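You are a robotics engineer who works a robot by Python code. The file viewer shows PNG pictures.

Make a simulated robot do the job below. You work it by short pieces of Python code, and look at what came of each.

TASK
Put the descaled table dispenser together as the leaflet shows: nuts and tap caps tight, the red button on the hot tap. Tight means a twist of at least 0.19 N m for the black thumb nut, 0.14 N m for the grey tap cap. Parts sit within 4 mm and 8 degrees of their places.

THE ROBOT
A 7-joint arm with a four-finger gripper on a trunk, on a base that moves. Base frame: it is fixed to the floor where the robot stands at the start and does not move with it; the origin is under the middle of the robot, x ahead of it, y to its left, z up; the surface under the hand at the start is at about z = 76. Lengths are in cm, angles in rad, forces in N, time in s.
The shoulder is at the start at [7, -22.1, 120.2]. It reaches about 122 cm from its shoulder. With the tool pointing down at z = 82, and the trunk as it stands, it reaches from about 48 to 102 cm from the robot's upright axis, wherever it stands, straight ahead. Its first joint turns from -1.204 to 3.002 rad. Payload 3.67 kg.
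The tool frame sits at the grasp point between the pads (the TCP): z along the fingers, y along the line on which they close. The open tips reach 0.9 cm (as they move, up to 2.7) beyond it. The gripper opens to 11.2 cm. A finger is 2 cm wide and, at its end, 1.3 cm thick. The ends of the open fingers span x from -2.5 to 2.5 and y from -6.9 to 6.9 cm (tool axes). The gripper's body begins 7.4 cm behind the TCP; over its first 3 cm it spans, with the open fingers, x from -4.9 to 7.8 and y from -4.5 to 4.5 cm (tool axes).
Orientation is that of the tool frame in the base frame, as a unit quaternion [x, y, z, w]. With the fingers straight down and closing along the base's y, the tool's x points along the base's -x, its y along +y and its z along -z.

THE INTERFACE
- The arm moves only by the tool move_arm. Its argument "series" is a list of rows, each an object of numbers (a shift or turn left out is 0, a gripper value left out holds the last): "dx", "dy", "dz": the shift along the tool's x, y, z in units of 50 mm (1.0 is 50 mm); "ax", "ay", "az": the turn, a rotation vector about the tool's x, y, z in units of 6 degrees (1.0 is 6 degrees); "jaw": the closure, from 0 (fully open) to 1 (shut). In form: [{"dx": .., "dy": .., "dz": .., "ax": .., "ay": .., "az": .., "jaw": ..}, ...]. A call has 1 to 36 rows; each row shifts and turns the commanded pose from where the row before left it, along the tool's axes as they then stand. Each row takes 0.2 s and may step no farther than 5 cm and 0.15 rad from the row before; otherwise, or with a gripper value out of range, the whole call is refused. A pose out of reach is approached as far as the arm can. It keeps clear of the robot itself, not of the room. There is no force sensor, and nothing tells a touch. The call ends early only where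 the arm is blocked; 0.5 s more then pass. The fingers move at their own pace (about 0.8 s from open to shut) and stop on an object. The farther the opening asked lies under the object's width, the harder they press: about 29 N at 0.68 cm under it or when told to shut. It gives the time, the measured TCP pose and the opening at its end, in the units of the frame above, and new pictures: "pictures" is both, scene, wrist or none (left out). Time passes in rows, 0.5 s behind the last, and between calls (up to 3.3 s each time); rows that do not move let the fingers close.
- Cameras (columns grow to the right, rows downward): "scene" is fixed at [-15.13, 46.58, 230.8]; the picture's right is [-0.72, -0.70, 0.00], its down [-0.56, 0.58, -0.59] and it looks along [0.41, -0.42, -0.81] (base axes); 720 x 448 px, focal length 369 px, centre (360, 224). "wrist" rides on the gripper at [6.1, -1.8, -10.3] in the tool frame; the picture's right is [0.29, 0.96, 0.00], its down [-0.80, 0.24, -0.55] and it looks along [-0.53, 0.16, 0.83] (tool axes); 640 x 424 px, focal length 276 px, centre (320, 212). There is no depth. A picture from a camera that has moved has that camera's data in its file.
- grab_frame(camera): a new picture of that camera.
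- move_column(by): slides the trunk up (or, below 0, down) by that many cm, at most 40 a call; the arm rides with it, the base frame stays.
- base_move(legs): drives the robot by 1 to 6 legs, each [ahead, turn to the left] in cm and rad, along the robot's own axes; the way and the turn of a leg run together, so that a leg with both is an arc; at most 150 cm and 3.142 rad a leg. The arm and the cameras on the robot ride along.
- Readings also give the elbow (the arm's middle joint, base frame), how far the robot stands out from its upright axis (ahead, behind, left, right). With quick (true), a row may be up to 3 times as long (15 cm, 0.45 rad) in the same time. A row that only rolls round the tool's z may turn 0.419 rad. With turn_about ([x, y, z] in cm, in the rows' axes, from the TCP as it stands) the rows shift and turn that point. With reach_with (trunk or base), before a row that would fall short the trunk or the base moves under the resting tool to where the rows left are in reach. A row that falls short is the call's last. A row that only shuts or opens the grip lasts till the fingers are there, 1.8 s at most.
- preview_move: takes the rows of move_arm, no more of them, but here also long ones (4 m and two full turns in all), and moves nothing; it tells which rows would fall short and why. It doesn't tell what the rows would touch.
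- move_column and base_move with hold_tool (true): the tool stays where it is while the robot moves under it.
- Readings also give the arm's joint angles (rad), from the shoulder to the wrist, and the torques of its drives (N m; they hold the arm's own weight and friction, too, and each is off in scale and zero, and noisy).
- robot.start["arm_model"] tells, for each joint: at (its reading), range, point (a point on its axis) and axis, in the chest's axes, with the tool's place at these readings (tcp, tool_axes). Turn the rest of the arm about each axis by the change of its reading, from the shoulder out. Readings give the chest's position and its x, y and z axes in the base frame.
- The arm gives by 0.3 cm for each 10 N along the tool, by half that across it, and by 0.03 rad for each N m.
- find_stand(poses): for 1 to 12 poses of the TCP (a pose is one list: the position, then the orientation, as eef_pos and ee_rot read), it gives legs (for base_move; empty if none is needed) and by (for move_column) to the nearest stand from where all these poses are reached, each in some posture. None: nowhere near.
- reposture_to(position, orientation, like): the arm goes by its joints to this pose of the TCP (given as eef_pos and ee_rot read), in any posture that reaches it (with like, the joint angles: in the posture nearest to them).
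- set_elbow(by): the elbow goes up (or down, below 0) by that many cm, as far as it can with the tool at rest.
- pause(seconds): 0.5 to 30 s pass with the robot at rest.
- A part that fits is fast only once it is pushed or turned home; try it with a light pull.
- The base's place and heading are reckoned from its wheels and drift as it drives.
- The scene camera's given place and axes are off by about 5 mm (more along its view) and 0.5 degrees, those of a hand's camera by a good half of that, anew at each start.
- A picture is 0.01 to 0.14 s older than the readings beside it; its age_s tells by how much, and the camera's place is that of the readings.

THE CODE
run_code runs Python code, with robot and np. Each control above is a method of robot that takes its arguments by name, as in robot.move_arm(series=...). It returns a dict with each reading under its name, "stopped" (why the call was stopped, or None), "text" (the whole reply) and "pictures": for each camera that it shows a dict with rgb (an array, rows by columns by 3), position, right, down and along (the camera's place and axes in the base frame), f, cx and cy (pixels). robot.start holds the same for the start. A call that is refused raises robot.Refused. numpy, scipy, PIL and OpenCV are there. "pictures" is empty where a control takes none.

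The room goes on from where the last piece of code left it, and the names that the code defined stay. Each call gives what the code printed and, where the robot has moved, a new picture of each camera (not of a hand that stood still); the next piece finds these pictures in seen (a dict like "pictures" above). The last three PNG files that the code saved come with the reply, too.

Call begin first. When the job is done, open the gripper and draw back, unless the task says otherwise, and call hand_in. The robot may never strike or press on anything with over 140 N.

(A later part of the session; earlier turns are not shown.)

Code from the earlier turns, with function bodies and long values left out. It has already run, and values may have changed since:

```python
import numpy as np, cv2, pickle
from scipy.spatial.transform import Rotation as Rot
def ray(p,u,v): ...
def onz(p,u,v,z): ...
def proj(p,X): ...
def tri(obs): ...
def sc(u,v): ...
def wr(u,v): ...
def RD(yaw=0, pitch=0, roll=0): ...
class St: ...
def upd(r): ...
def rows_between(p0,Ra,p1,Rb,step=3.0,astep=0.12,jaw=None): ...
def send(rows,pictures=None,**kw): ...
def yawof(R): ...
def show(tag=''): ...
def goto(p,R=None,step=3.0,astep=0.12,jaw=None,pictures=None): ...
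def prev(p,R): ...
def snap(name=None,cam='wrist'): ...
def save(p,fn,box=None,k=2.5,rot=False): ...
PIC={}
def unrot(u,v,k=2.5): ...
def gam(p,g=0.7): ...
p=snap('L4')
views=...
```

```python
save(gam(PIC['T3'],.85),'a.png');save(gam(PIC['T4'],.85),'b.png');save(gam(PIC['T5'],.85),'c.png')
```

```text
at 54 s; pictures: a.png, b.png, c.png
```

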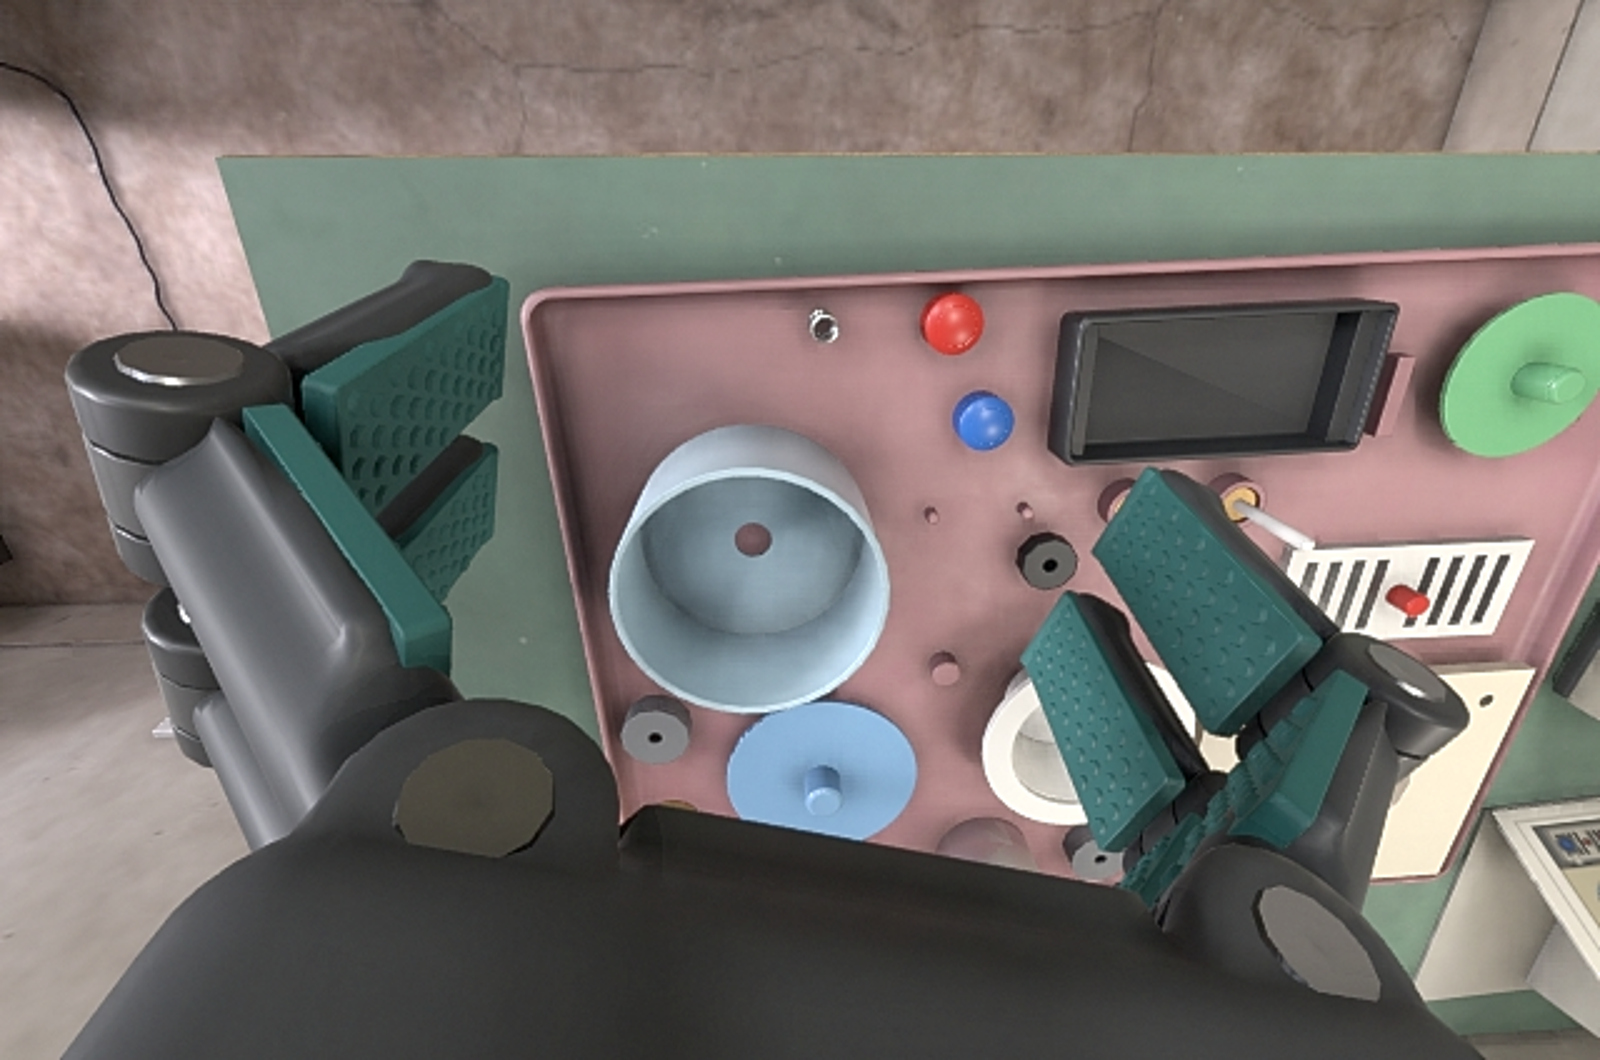

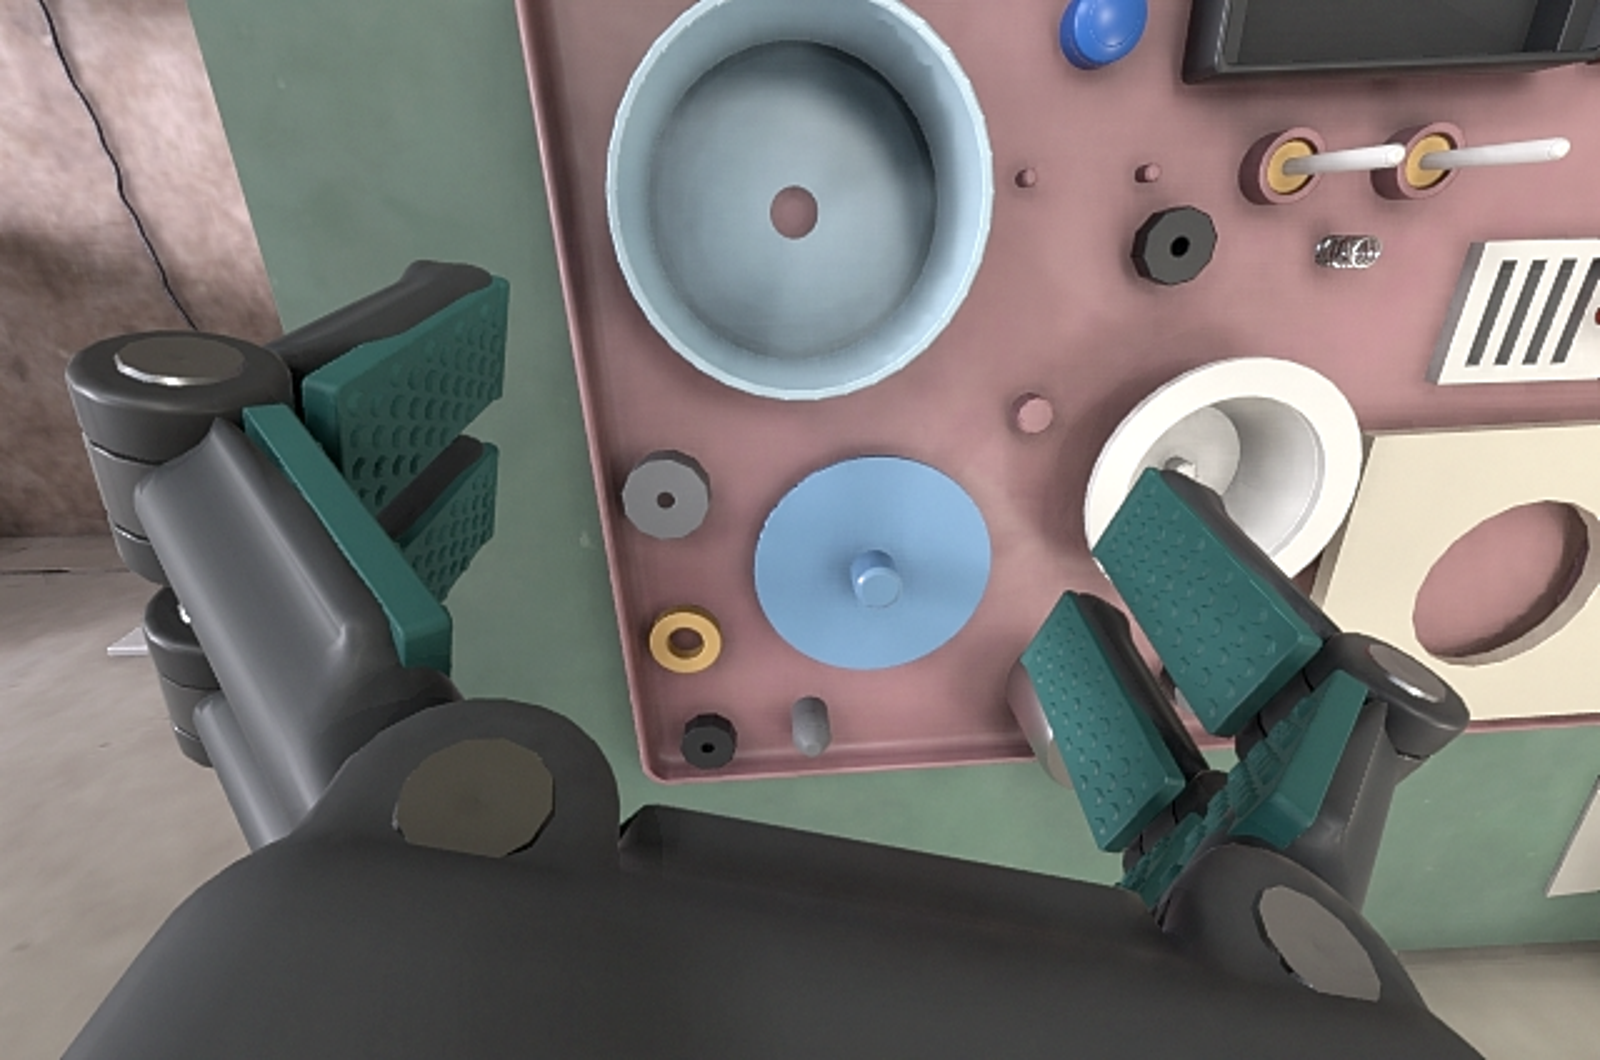

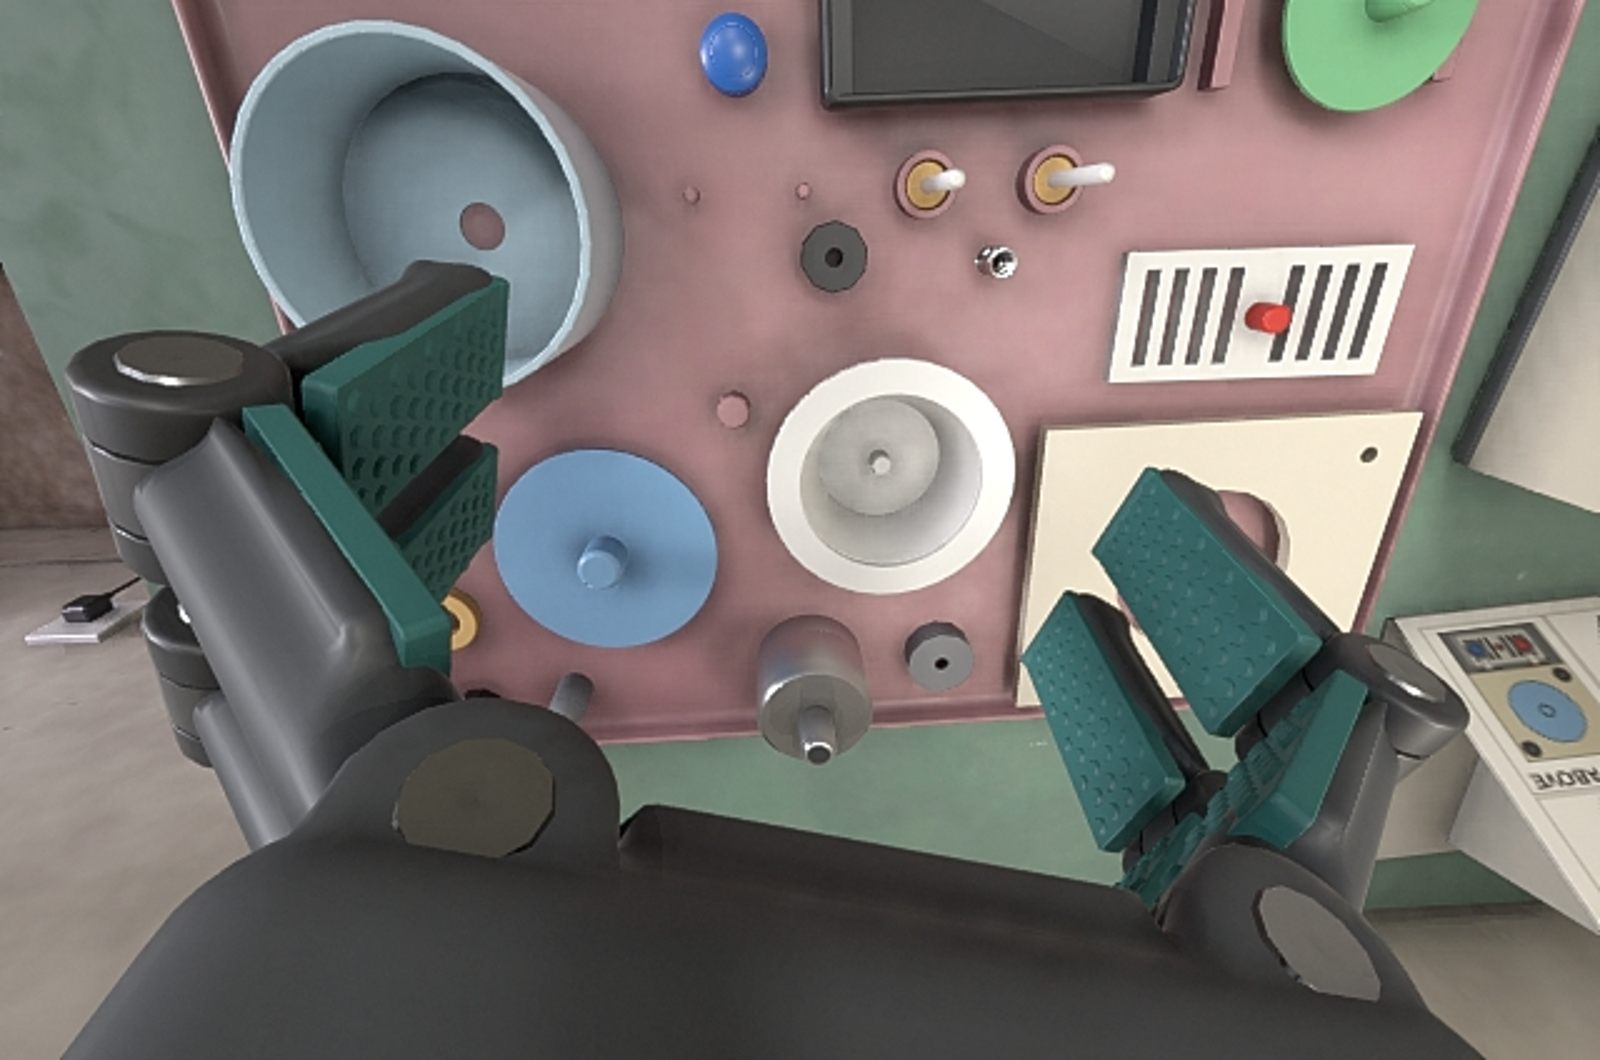

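```python
views=[('U0',[78,4,95],RD(50,0)),('U1',[76,6,94],RD(98,10)),('U2',[80,10,94],RD(145,5)),('U3',[78,10,94],RD(188,15)),('U4',[82,-8,94],RD(188,10)),('U5',[80,-10,95],RD(110,0)),('U6',[78,-4,95],RD(10,0)),('U7',[78,-2,95],RD(-80,10)),('U8',[72,14,94],RD(-80,5))]
for n,P,R in views:
    goto(P,R,astep=0.14);show(n);snap(n)
save(gam(PIC['U1'],.85),'a.png');save(gam(PIC['U3'],.85),'b.png');save(gam(PIC['U4'],.85),'c.png')
```

```text
U0 p [77.87  4.05 94.93] yaw 50.3 z-axis [0.01, -0.007, -1.0] w 11.2 q [ 2.24  0.79  0.57  1.85 -1.22 -1.02  0.18] t 55.7
U1 p [76.24  5.94 94.15] yaw 97.7 z-axis [-0.023, 0.173, -0.985] w 11.2 q [ 2.15  0.92  0.71  1.89 -1.22 -0.98 -0.67] t 57.7
U2 p [79.94  9.85 93.98] yaw 145.0 z-axis [-0.076, 0.051, -0.996] w 11.2 q [ 2.03  0.79  0.83  1.72 -1.19 -1.13 -1.49] t 59.4
U3 p [77.9  10.31 93.95] yaw -171.9 z-axis [-0.256, -0.038, -0.966] w 11.2 q [ 1.94  0.76  0.93  1.65 -1.1  -1.35 -2.27] t 61.0
U4 p [81.91 -8.1  93.96] yaw -171.8 z-axis [-0.172, -0.02, -0.985] w 11.2 q [ 2.02  1.03  0.86  1.65 -1.25 -1.37 -2.48] t 62.9
U5 p [80.17 -9.91 95.06] yaw 109.8 z-axis [0.002, -0.001, -1.0] w 11.2 q [ 2.18  1.12  0.73  1.81 -1.39 -1.24 -1.03] t 65.3
U6 p [78.01 -3.93 95.05] yaw 10.0 z-axis [0.001, -0.006, -1.0] w 11.2 q [ 2.21  1.01  0.66  1.87 -1.34 -1.16  0.82] t 68.4
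U7 p [78.   -2.04 94.81] yaw -80.0 z-axis [0.029, -0.173, -0.985] w 11.2 q [ 2.26  0.83  0.55  1.87 -1.36 -1.16  2.49] t 71.3
U8 p [72.02 14.01 94.11] yaw -80.3 z-axis [0.016, -0.084, -0.996] w 11.2 q [ 2.16  0.64  0.69  1.92 -1.28 -1.06  2.72] t 72.9
at 73 s; pictures: scene, wrist, a.png, b.png, c.png
```

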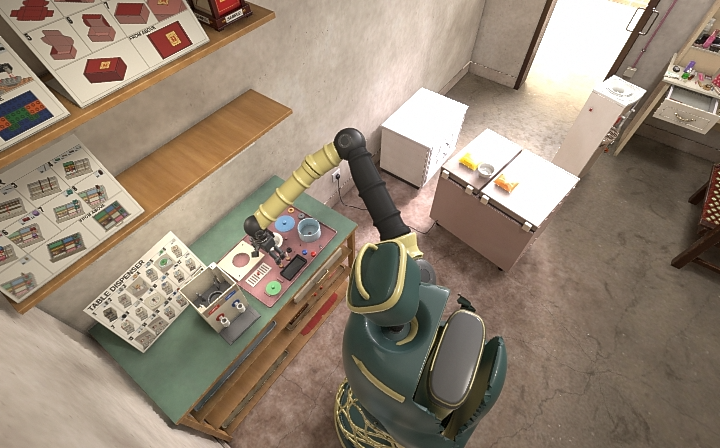

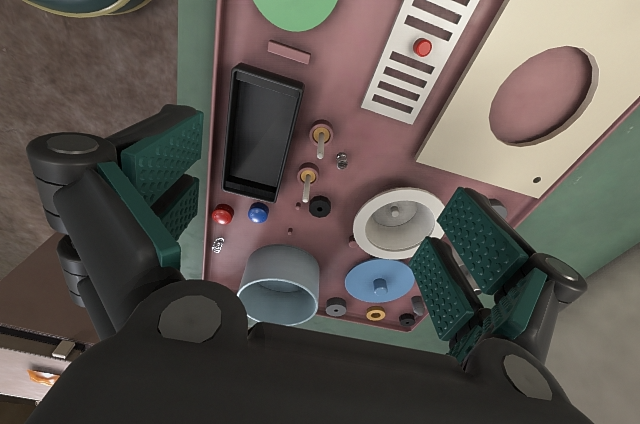

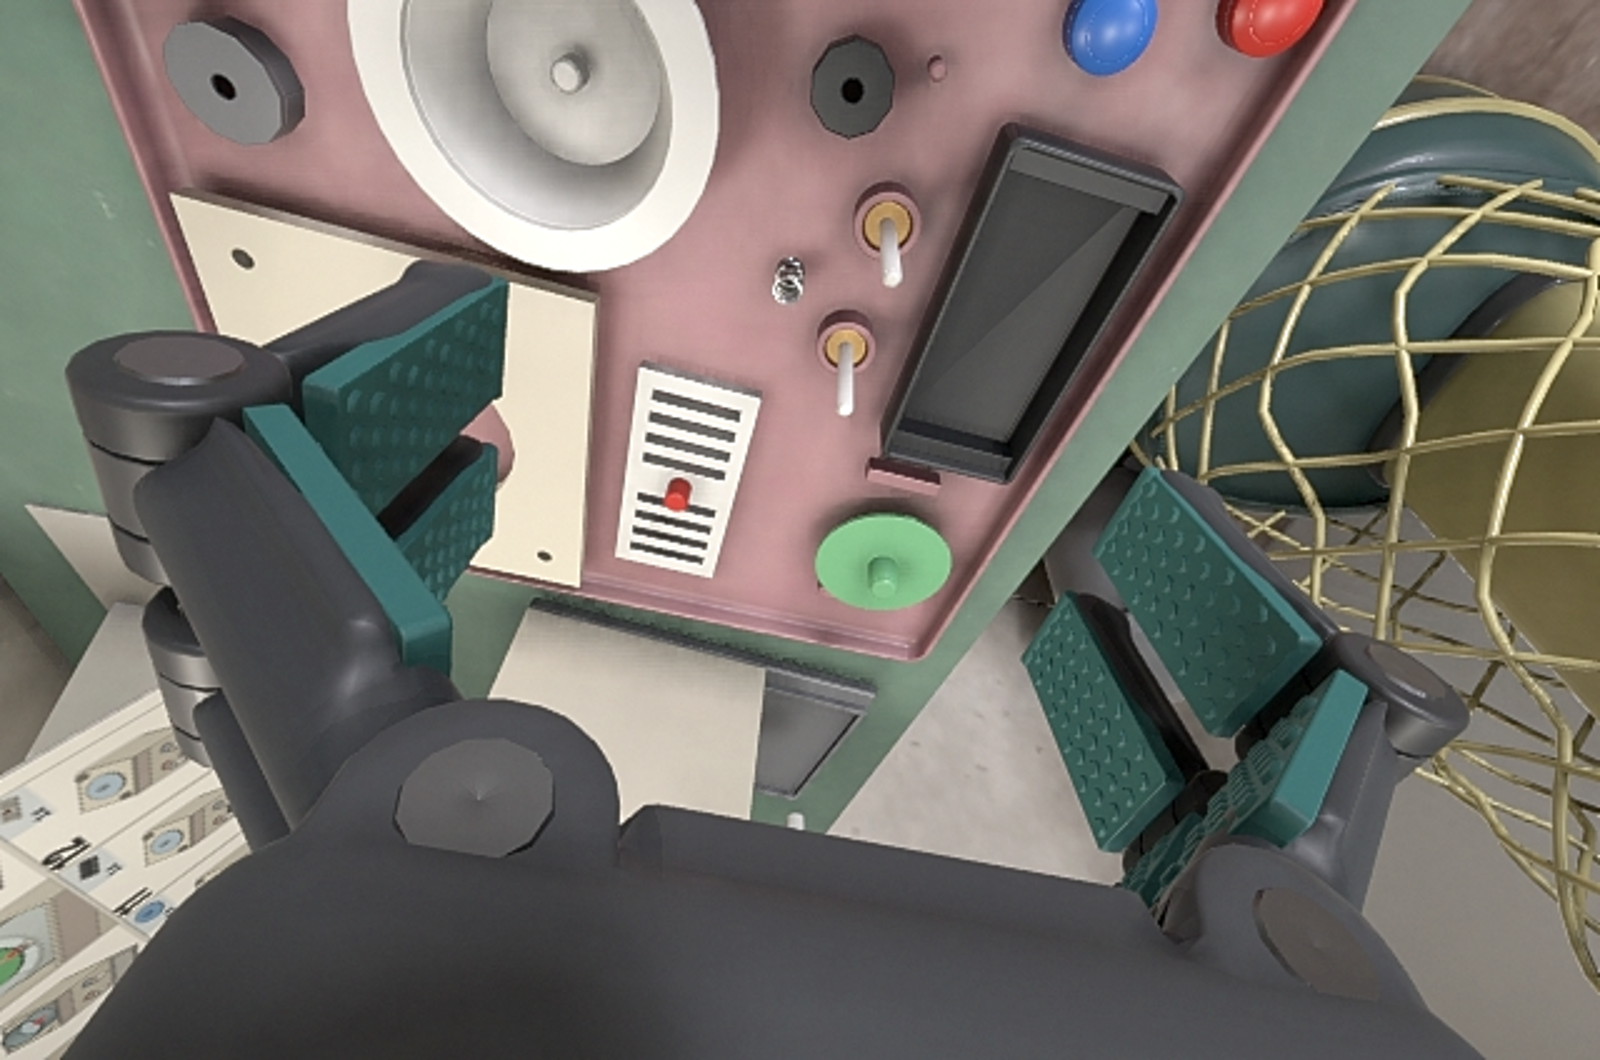

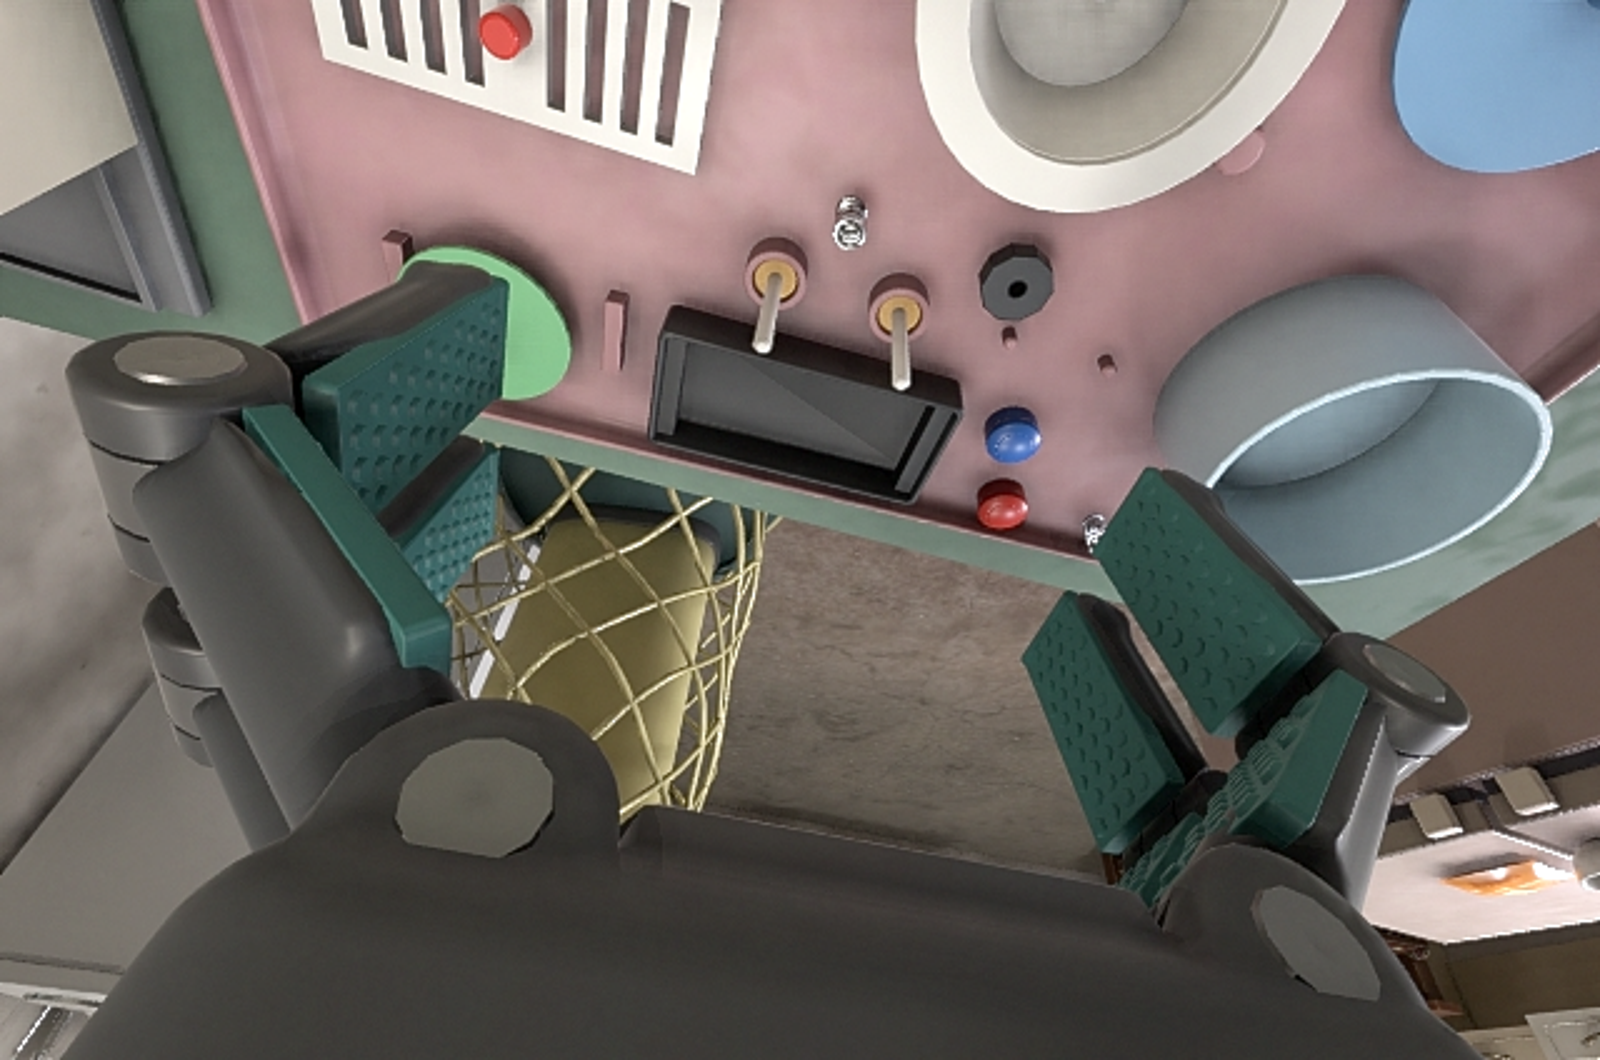

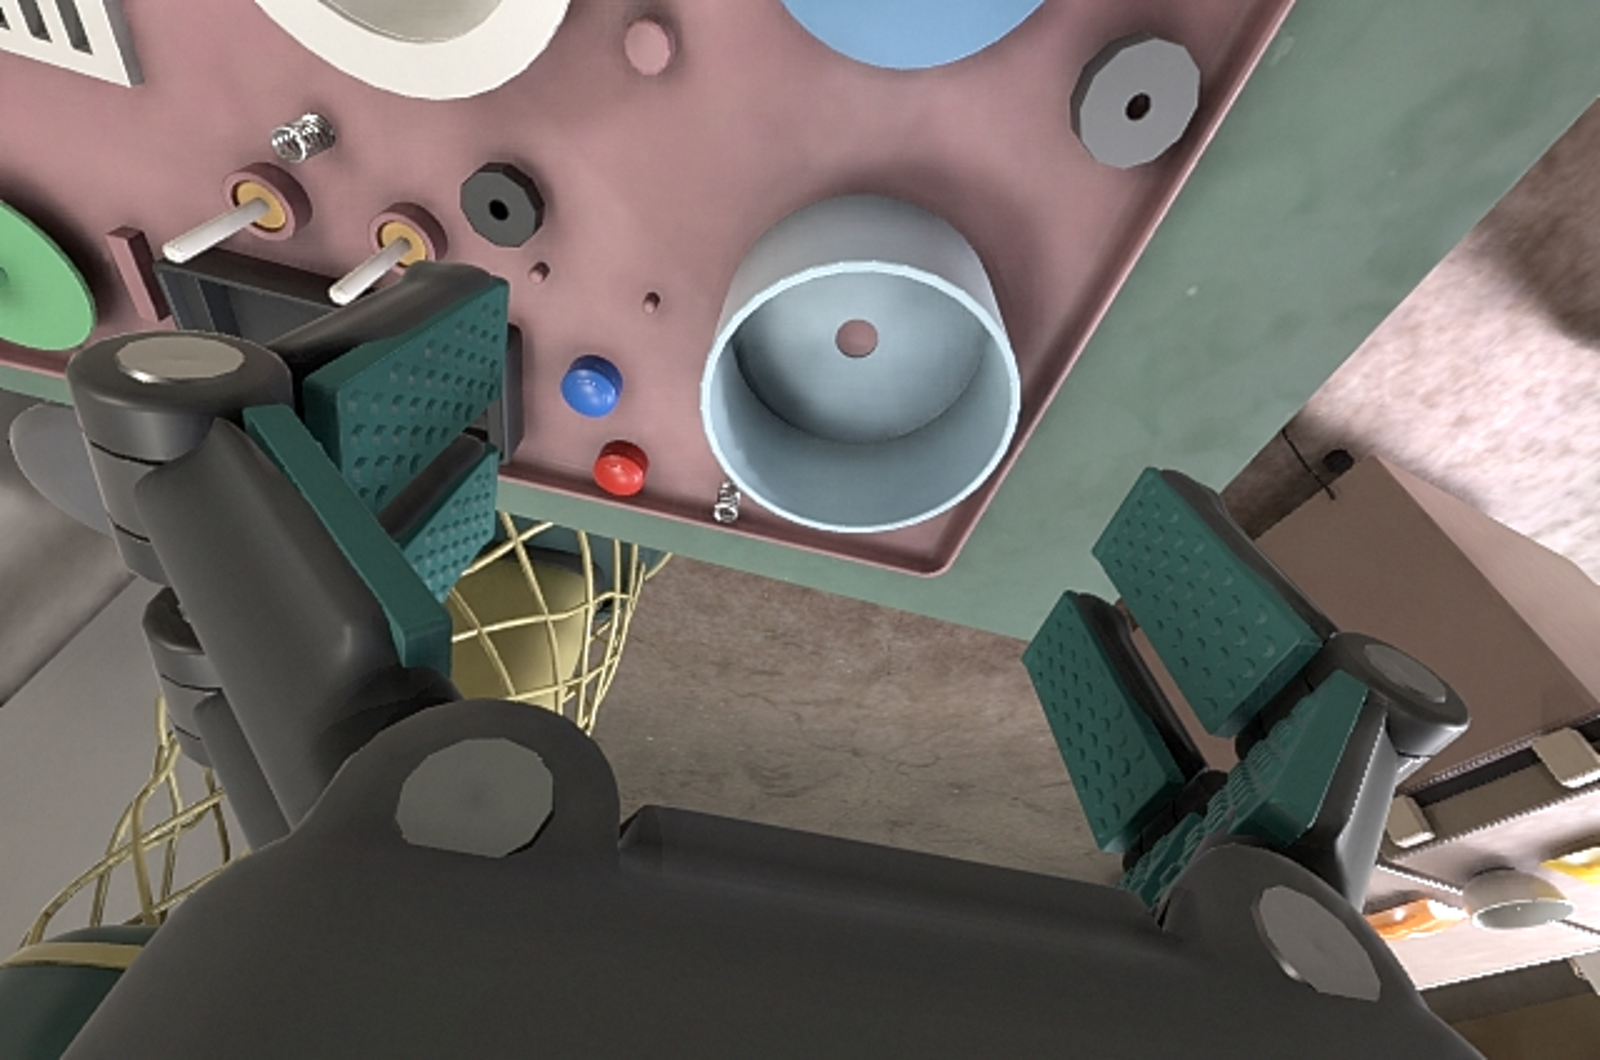

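```python
from scipy.optimize import least_squares
OBS={
'nutA':dict(T1=(522,586),T2=(791,598),T3=(1049,565),T4=(1180,245),T5=(834,258),U1=(852,90),U3=(1017,289),U4=(498,209)),
'capA':dict(T0=(660,719),T3=(1101,859),T5=(941,663),U1=(224,86)),
'capB':dict(T0=(76,555),T1=(153,768),T3=(655,738),T4=(665,499),U4=(1137,106)),
'nutB':dict(T0=(198,773),T4=(707,748)),
'ph1':dict(T0=(1044,522),T3=(1486,700),T5=(1369,455),U1=(544,556),D0=(512,261),D1=(490,428),D2=(515,339)),
'ph2':dict(T0=(773,729),U1=(242,259)),
'g1':dict(T0=(778,330),T1=(802,570),T5=(1127,253),U1=(761,396),U3=(695,174),D2=(297,96)),
'g2':dict(T0=(1062,322),T1=(1064,557),T5=(1415,244),U1=(712,577),U3=(324,58),D0=(531,76),D2=(545,168)),
'g3':dict(T0=(1046,443),T5=(1375,374),U1=(615,555),D0=(523,191),D2=(531,274)),
'g4':dict(T0=(782,452),T1=(804,667),T5=(1109,382),U1=(641,368),D0=(283,120),D2=(294,209)),
'ch':dict(T3=(753,539),T4=(794,212),T5=(482,226),U4=(857,338)),
'stA':dict(T0=(522,275),T1=(573,577),T2=(892,592),T4=(1396,153),T5=(956,179),U1=(891,279),U3=(901,383),U4=(338,297)),
'stB':dict(T0=(672,270),T1=(708,567),T2=(1026,586),T4=(1560,148),T5=(1106,173),U1=(845,409),U3=(762,346),U4=(172,252)),
}
# nominal mounting from given data
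def camR(p): return np.stack([p['right'],p['down'],p['along']],1)
ts=[];rs=[]
for n,p in PIC.items():
    R=Rot.from_quat(p['tq']); ts.append(R.inv().apply(p['position']-p['tp'])); rs.append((R.inv()*Rot.from_matrix(camR(p))).as_quat())
print(np.mean(ts,0),np.std(ts,0)); Rc0=Rot.from_quat(rs).mean(); tc0=np.mean(ts,0)
print(np.round((Rc0.inv()*Rot.from_quat(rs)).as_rotvec().std(0),5))
for k,o in OBS.items():
    X,e=tri([(PIC[n],a[0]/2.5,a[1]/2.5) for n,a in o.items()]);print(k,X,e)
```

```text
[  6.11  -1.88 -10.26] [0.09 0.09 0.08]
[0. 0. 0.]
nutA [77.08  2.58 78.29] [[-3.8, -0.4], [-1.2, 0.4], [0.2, -0.6], [1.7, -1.8], [-1.1, -2.8], [-2.4, -3.3], [-1.2, -3.8], [-5.0, -1.7]]
capA [95.74 11.27 77.94] [[-0.8, -2.2], [0.2, -0.6], [1.1, -0.1], [-6.2, -1.9]]
capB [ 89.13 -15.03  77.9 ] [[-3.9, -2.1], [-2.1, 0.0], [-0.6, -0.1], [0.7, 0.5], [-2.2, -7.4]]
nutB [102.1  -12.45  77.46] [[0.1, -0.6], [0.0, 0.7]]
ph1 [82.35 28.41 78.29] [[0.4, -2.9], [0.4, -1.1], [1.0, -0.9], [-4.0, -0.6], [-0.7, 0.1], [-0.5, -0.0], [0.1, 0.4]]
ph2 [95.27 17.18 78.6 ] [[-0.3, -2.4], [-3.9, 0.4]]
g1 [75.43 14.84 77.4 ] [[-2.1, -3.9], [-1.4, -0.9], [1.5, -1.8], [-3.6, -0.0], [-3.8, -6.9], [-3.1, -2.1]]
g2 [73.49 26.91 77.28] [[-0.8, -4.4], [0.6, -1.5], [0.6, -2.0], [-2.8, -0.4], [-6.8, -8.5], [-2.7, -1.0], [-0.8, -0.7]]
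g3 [78.88 27.9  77.17] [[0.0, -3.3], [0.6, -1.4], [-3.5, -0.2], [-0.6, 0.1], [0.1, 0.3]]
g4 [80.76 15.9  77.13] [[-0.1, -3.3], [0.8, -0.9], [1.1, -0.8], [-5.1, -1.5], [-1.2, -0.5], [-0.6, 0.0]]
ch [ 77.9  -11.24  77.18] [[-1.2, 0.6], [0.2, -0.7], [-2.7, -1.1], [-2.8, -2.3]]
stA [74.13  5.83 82.34] [[-5.0, -4.8], [-3.4, -0.8], [-0.4, 0.3], [3.1, -1.4], [-0.1, -2.8], [-2.9, -3.0], [-1.4, -4.8], [-6.7, -3.3]]
stB [73.3  10.71 82.33] [[-4.7, -5.1], [-3.0, -0.1], [-0.2, -0.4], [3.0, -2.1], [0.1, -2.8], [-3.2, -1.9], [-1.9, -5.2], [-7.8, -2.7]]
at 73 s; pictures: none, as the robot has not moved
```

```python
np.set_printoptions(precision=3,suppress=True,linewidth=170)
print(((Rc0.inv()*Rot.from_quat(rs)).as_rotvec().std(0)*1000))
print(np.array(ts))
def BA(src,free_f=False,k1=False):
    keys=list(OBS)
    X0=np.array([tri([(PIC[n],a[0]/2.5,a[1]/2.5) for n,a in OBS[k].items()])[0] for k in keys])
    def res(x):
        dt=x[:3];dr=Rot.from_rotvec(x[3:6]);f=276.3+(x[6] if free_f else 0);X=x[8:].reshape(-1,3);out=[]
        for i,k in enumerate(keys):
            for n,a in OBS[k].items():
                p=PIC[n];Rt=Rot.from_quat(p['tq'])
                if src=='tool': c=p['tp']+Rt.apply(tc0+dt);Rc=Rt*Rc0*dr
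                else: c=p['position']+Rt.apply(dt);Rc=Rot.from_matrix(camR(p))*dr
                Y=Rc.inv().apply(X[i]-c);m=Y[:2]/Y[2]
                if k1: m=m*(1+x[7]*(m@m))
                out+=list(m*f+[320,212]-np.array(a)/2.5)
        return np.array(out+[x[6]*1e-3,x[7]*1e-3])
    r=least_squares(res,np.r_[np.zeros(8),X0.ravel()])
    print(src,'rms',np.sqrt(np.mean(r.fun**2)),'dt',r.x[:3],'dr deg',np.degrees(r.x[3:6]),r.x[6:8])
    return r,keys
for src in('tool','cam'):
    for ff,kk in((0,0),(1,0),(1,1)): r,keys=BA(src,ff,kk)
```

```text
[1.582 1.169 1.428]
[[  6.142  -1.877 -10.199]
 [  6.104  -1.791 -10.145]
 [  6.089  -2.023 -10.151]
 [  6.137  -1.908 -10.187]
 [  6.229  -1.878 -10.404]
 [  6.156  -1.738 -10.331]
 [  6.098  -1.781 -10.24 ]
 [  6.161  -2.035 -10.373]
 [  6.281  -1.769 -10.276]
 [  6.249  -1.966 -10.141]
 [  5.968  -1.8   -10.328]
 [  6.076  -1.866 -10.258]
 [  6.07   -1.883 -10.32 ]
 [  6.06   -1.842 -10.263]
 [  6.178  -1.979 -10.238]
 [  6.108  -1.867 -10.231]
 [  6.049  -1.993 -10.365]
 [  6.028  -1.832 -10.212]
 [  5.913  -1.97  -10.198]
 [  6.168  -1.855 -10.412]
 [  6.329  -1.843 -10.224]
 [  6.145  -1.803 -10.148]
 [  6.016  -2.019 -10.205]
 [  6.082  -1.771 -10.364]
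 [  5.996  -1.825 -10.28 ]]
tool rms 0.5798855493954896 dt [ 0.546 -0.16   0.06 ] dr deg [-0.495 -0.368 -0.084] [0. 0.]
tool rms 0.5709621685375256 dt [ 0.643 -0.176 -0.085] dr deg [-0.479 -0.392 -0.074] [2.046 0.   ]
tool rms 0.5624319113717698 dt [ 0.632 -0.158 -0.028] dr deg [-0.519 -0.419 -0.074] [ 1.918 -0.003]
cam rms 0.8441255772173424 dt [ 0.327 -0.196 -0.051] dr deg [-0.066 -0.219 -0.018] [ 0. -0.]
cam rms 0.8429206042851997 dt [ 0.369 -0.204 -0.116] dr deg [-0.058 -0.229 -0.013] [ 0.916 -0.   ]
cam rms 0.8313500967325739 dt [ 0.381 -0.229 -0.199] dr deg [ 0.002 -0.189 -0.013] [1.07  0.004]
at 73 s; pictures: none, as the robot has not moved
```

```python
save(gam(PIC['U0'],.85),'a.png');save(gam(PIC['U6'],.85),'b.png');save(gam(PIC['U7'],.85),'c.png')
```

```text
at 73 s; pictures: a.png, b.png, c.png
```

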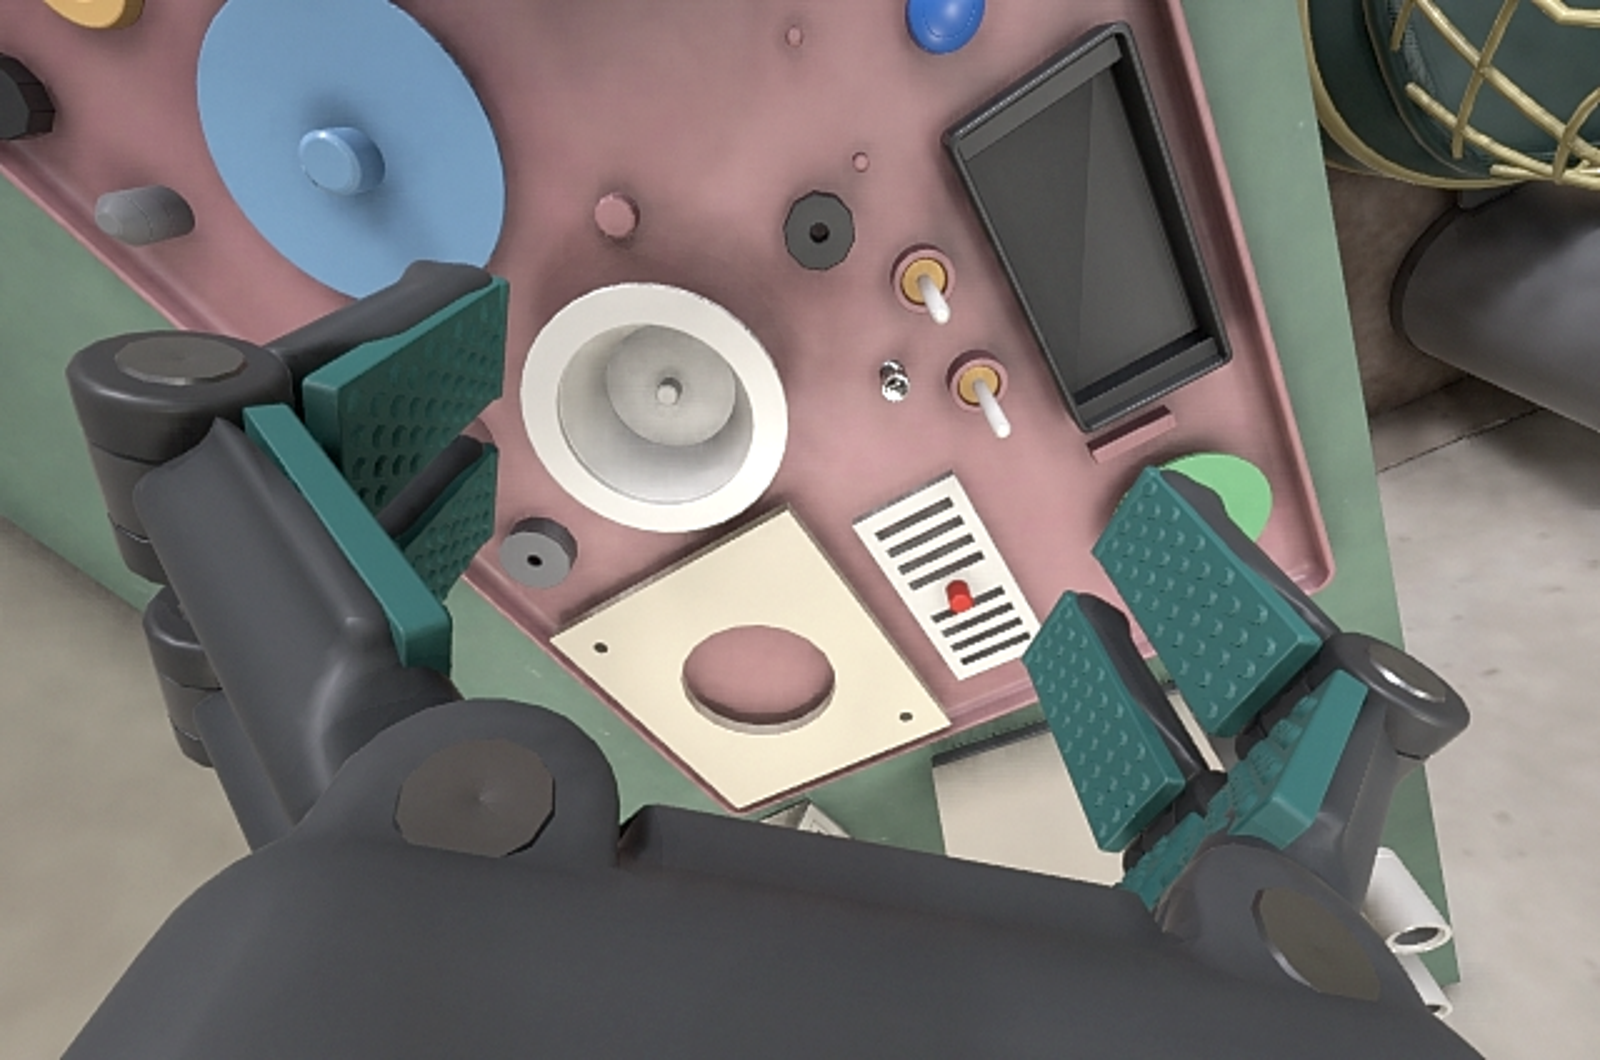

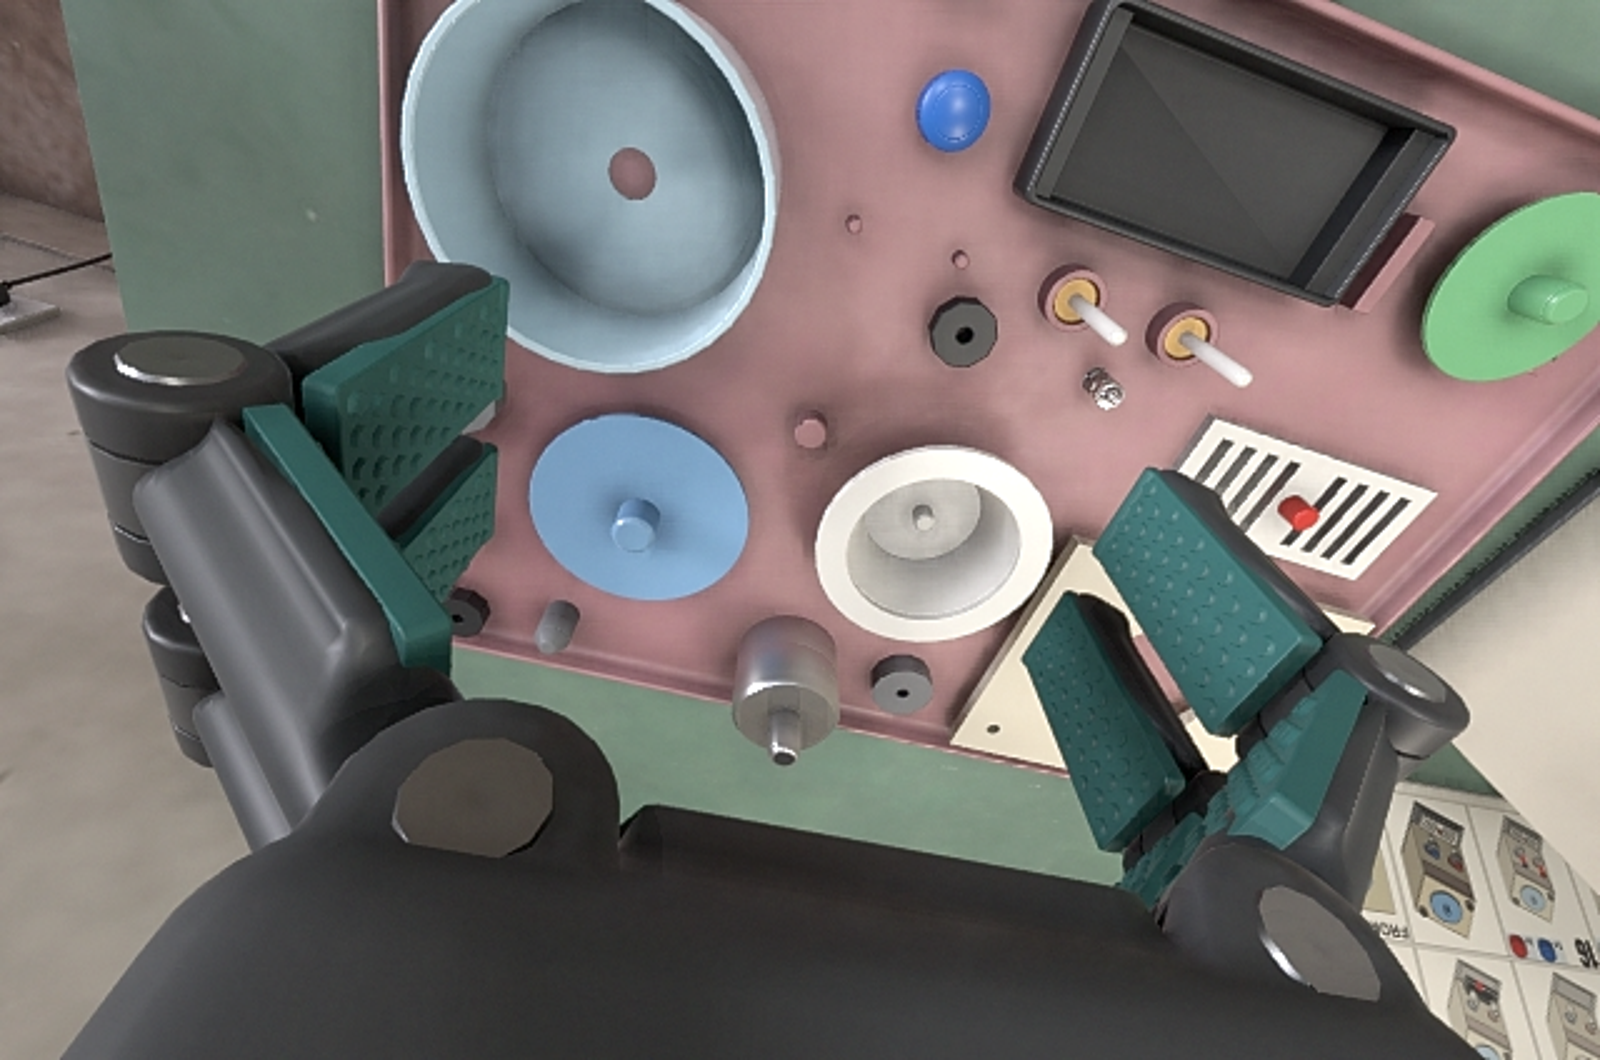

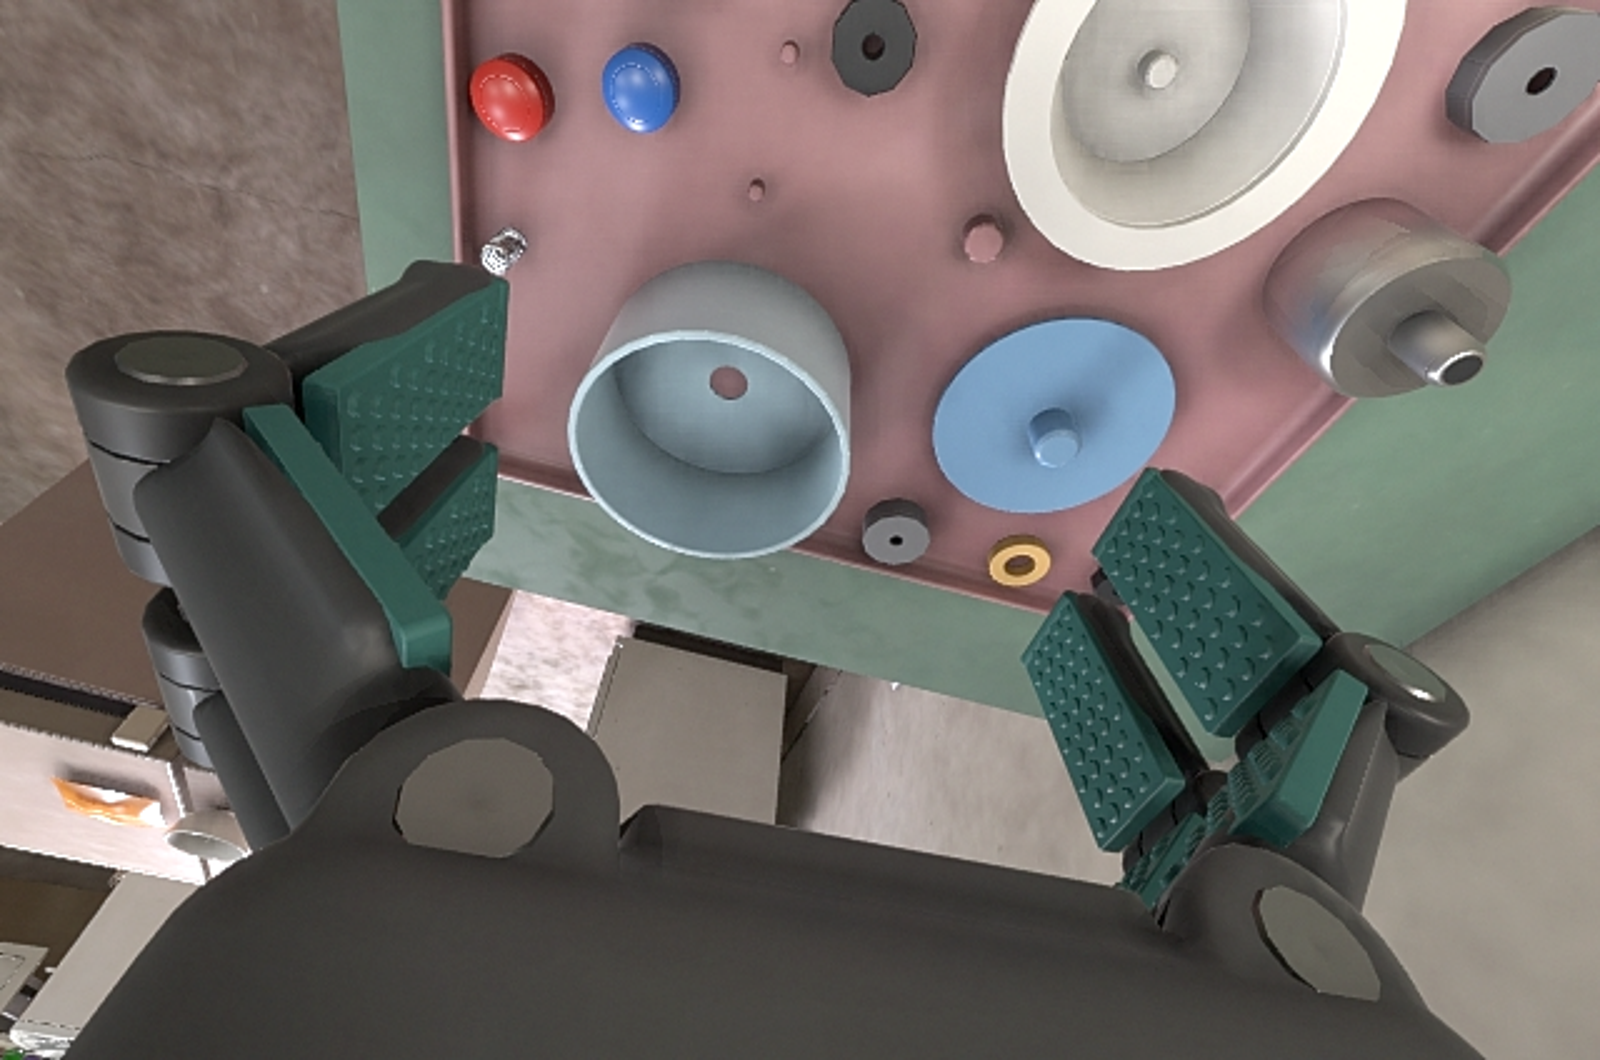

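```python
add=dict(U0=dict(nutA=(819,232),capA=(534,561),ph1=(906,716),ph2=(600,647),g1=(952,475),g3=(960,680),g4=(854,526),stA=(941,315),stB=(1003,430)),
U6=dict(nutA=(964,335),capA=(902,693),nutB=(460,618),ph2=(993,729),ch=(632,173),g1=(1215,418),g2=(1437,494),g3=(1355,579),stA=(1118,338),stB=(1243,379)),
U7=dict(nutA=(873,46),capA=(1541,80),capB=(897,541),ch=(729,382)),
U8=dict(ph2=(537.3*2.5,180.3*2.5),nutA=(319.3*2.5,207.3*2.5),g1=(362*2.5,107*2.5),g4=(412.5*2.5,124.5*2.5),capB=(336*2.5,309.5*2.5)),
D0=dict(FL=(1191,242),BL=(940,625),BR=(496,496)),D1=dict(FL=(997,541),BL=(835,790)),D2=dict(FL=(1252,177),BL=(1018,635),BR=(510,481)),D4=dict(FL=(342*2.5,10.5*2.5)))
for n,d in add.items():
    for k,a in d.items(): OBS.setdefault(k,{})[n]=a
def toolpose(p):
    # fuse the tool reading with the camera's reading
    Rt=Rot.from_quat(p['tq']); R2=Rot.from_matrix(camR(p))*Rc0.inv(); p2=p['position']-R2.apply(tc0)
    return p['tp'],Rt,p2,R2
def BA2(sp=(0.065,0.065),sr=(0.001,0.001),free_f=False):
    keys=list(OBS);vs=sorted({n for o in OBS.values() for n in o})
    X0=np.array([tri([(PIC[n],a[0]/2.5,a[1]/2.5) for n,a in OBS[k].items()])[0] for k in keys])
    TP={n:toolpose(PIC[n]) for n in vs}
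    def res(x,sep=False):
        dt=x[:3];dr=Rot.from_rotvec(x[3:6]);f=276.3+(x[6] if free_f else 0);V=x[7:7+6*len(vs)].reshape(-1,6);X=x[7+6*len(vs):].reshape(-1,3);out=[];pr=[];C={}
        for j,n in enumerate(vs):
            p1,R1,p2,R2=TP[n];pt=p1+V[j,:3];Rt=Rot.from_rotvec(V[j,3:])*R1
            pr.append(np.r_[V[j,:3],V[j,3:],pt+Rt.apply(tc0)-PIC[n]['position'],(Rt*R2.inv()).as_rotvec()])
            C[n]=(pt+Rt.apply(tc0+dt),(Rt*Rc0*dr).as_matrix())
        for i,k in enumerate(keys):
            for n,a in OBS[k].items():
                Y=(X[i]-C[n][0])@C[n][1]; out+=list(Y[:2]/Y[2]*f+[320,212]-np.array(a)/2.5)
        pr=np.array(pr)
        if sep: return np.array(out),pr,dict(zip(keys,X))
        return np.r_[np.array(out)/0.35,(pr/np.repeat([sp[0],sr[0],sp[1],sr[1]],3)).ravel(),x[6]*1e-2,dt/0.3,x[3:6]/0.006]
    r=least_squares(res,np.r_[np.zeros(7+6*len(vs)),X0.ravel()],loss='soft_l1',f_scale=2)
    o,pr,X=res(r.x,True); cov=np.linalg.inv(r.jac.T@r.jac)
    print('rms',o.std(),'dt',r.x[:3],'dr',np.degrees(r.x[3:6]),'f',r.x[6],'sd',np.sqrt(np.diag(cov))[:7]*[1,1,1,57,57,57,1]);print(' prior res',np.sqrt((pr**2).mean(0))*np.repeat([1,1000,1,1000],3))
    return r,X
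r,X=BA2(free_f=True);r,X=BA2()
for k in X: print(k,X[k])
```

```text
rms 0.29005507705175465 dt [ 0.325 -0.18  -0.013] dr [-0.164 -0.238 -0.073] f -0.6145356933452003 sd [0.054 0.032 0.12  0.064 0.056 0.045 0.727]
 prior res [0.067 0.037 0.045 0.751 0.703 0.996 0.066 0.059 0.052 0.851 1.015 0.552]
rms 0.2909294656589371 dt [ 0.358 -0.188 -0.051] dr [-0.169 -0.244 -0.069] f 2.6856773719930787e-17 sd [  0.036   0.031   0.111   0.064   0.055   0.044 100.   ]
 prior res [0.067 0.038 0.044 0.762 0.691 0.988 0.067 0.059 0.052 0.842 1.026 0.571]
nutA [77.057  2.554 77.912]
capA [95.652 10.989 77.981]
capB [ 88.961 -15.257  77.95 ]
nutB [101.437 -12.576  78.033]
ph1 [82.216 28.072 78.396]
ph2 [95.448 16.908 78.442]
g1 [75.369 14.734 77.188]
g2 [73.458 26.76  77.26 ]
g3 [78.758 27.58  77.313]
g4 [80.621 15.59  77.256]
ch [ 77.751 -11.401  76.817]
stA [74.022  5.79  82.098]
stB [73.187 10.738 82.054]
FL [66.352 50.035 98.59 ]
BL [80.941 51.009 98.697]
BR [82.183 34.534 98.866]
at 73 s; pictures: none, as the robot has not moved
```

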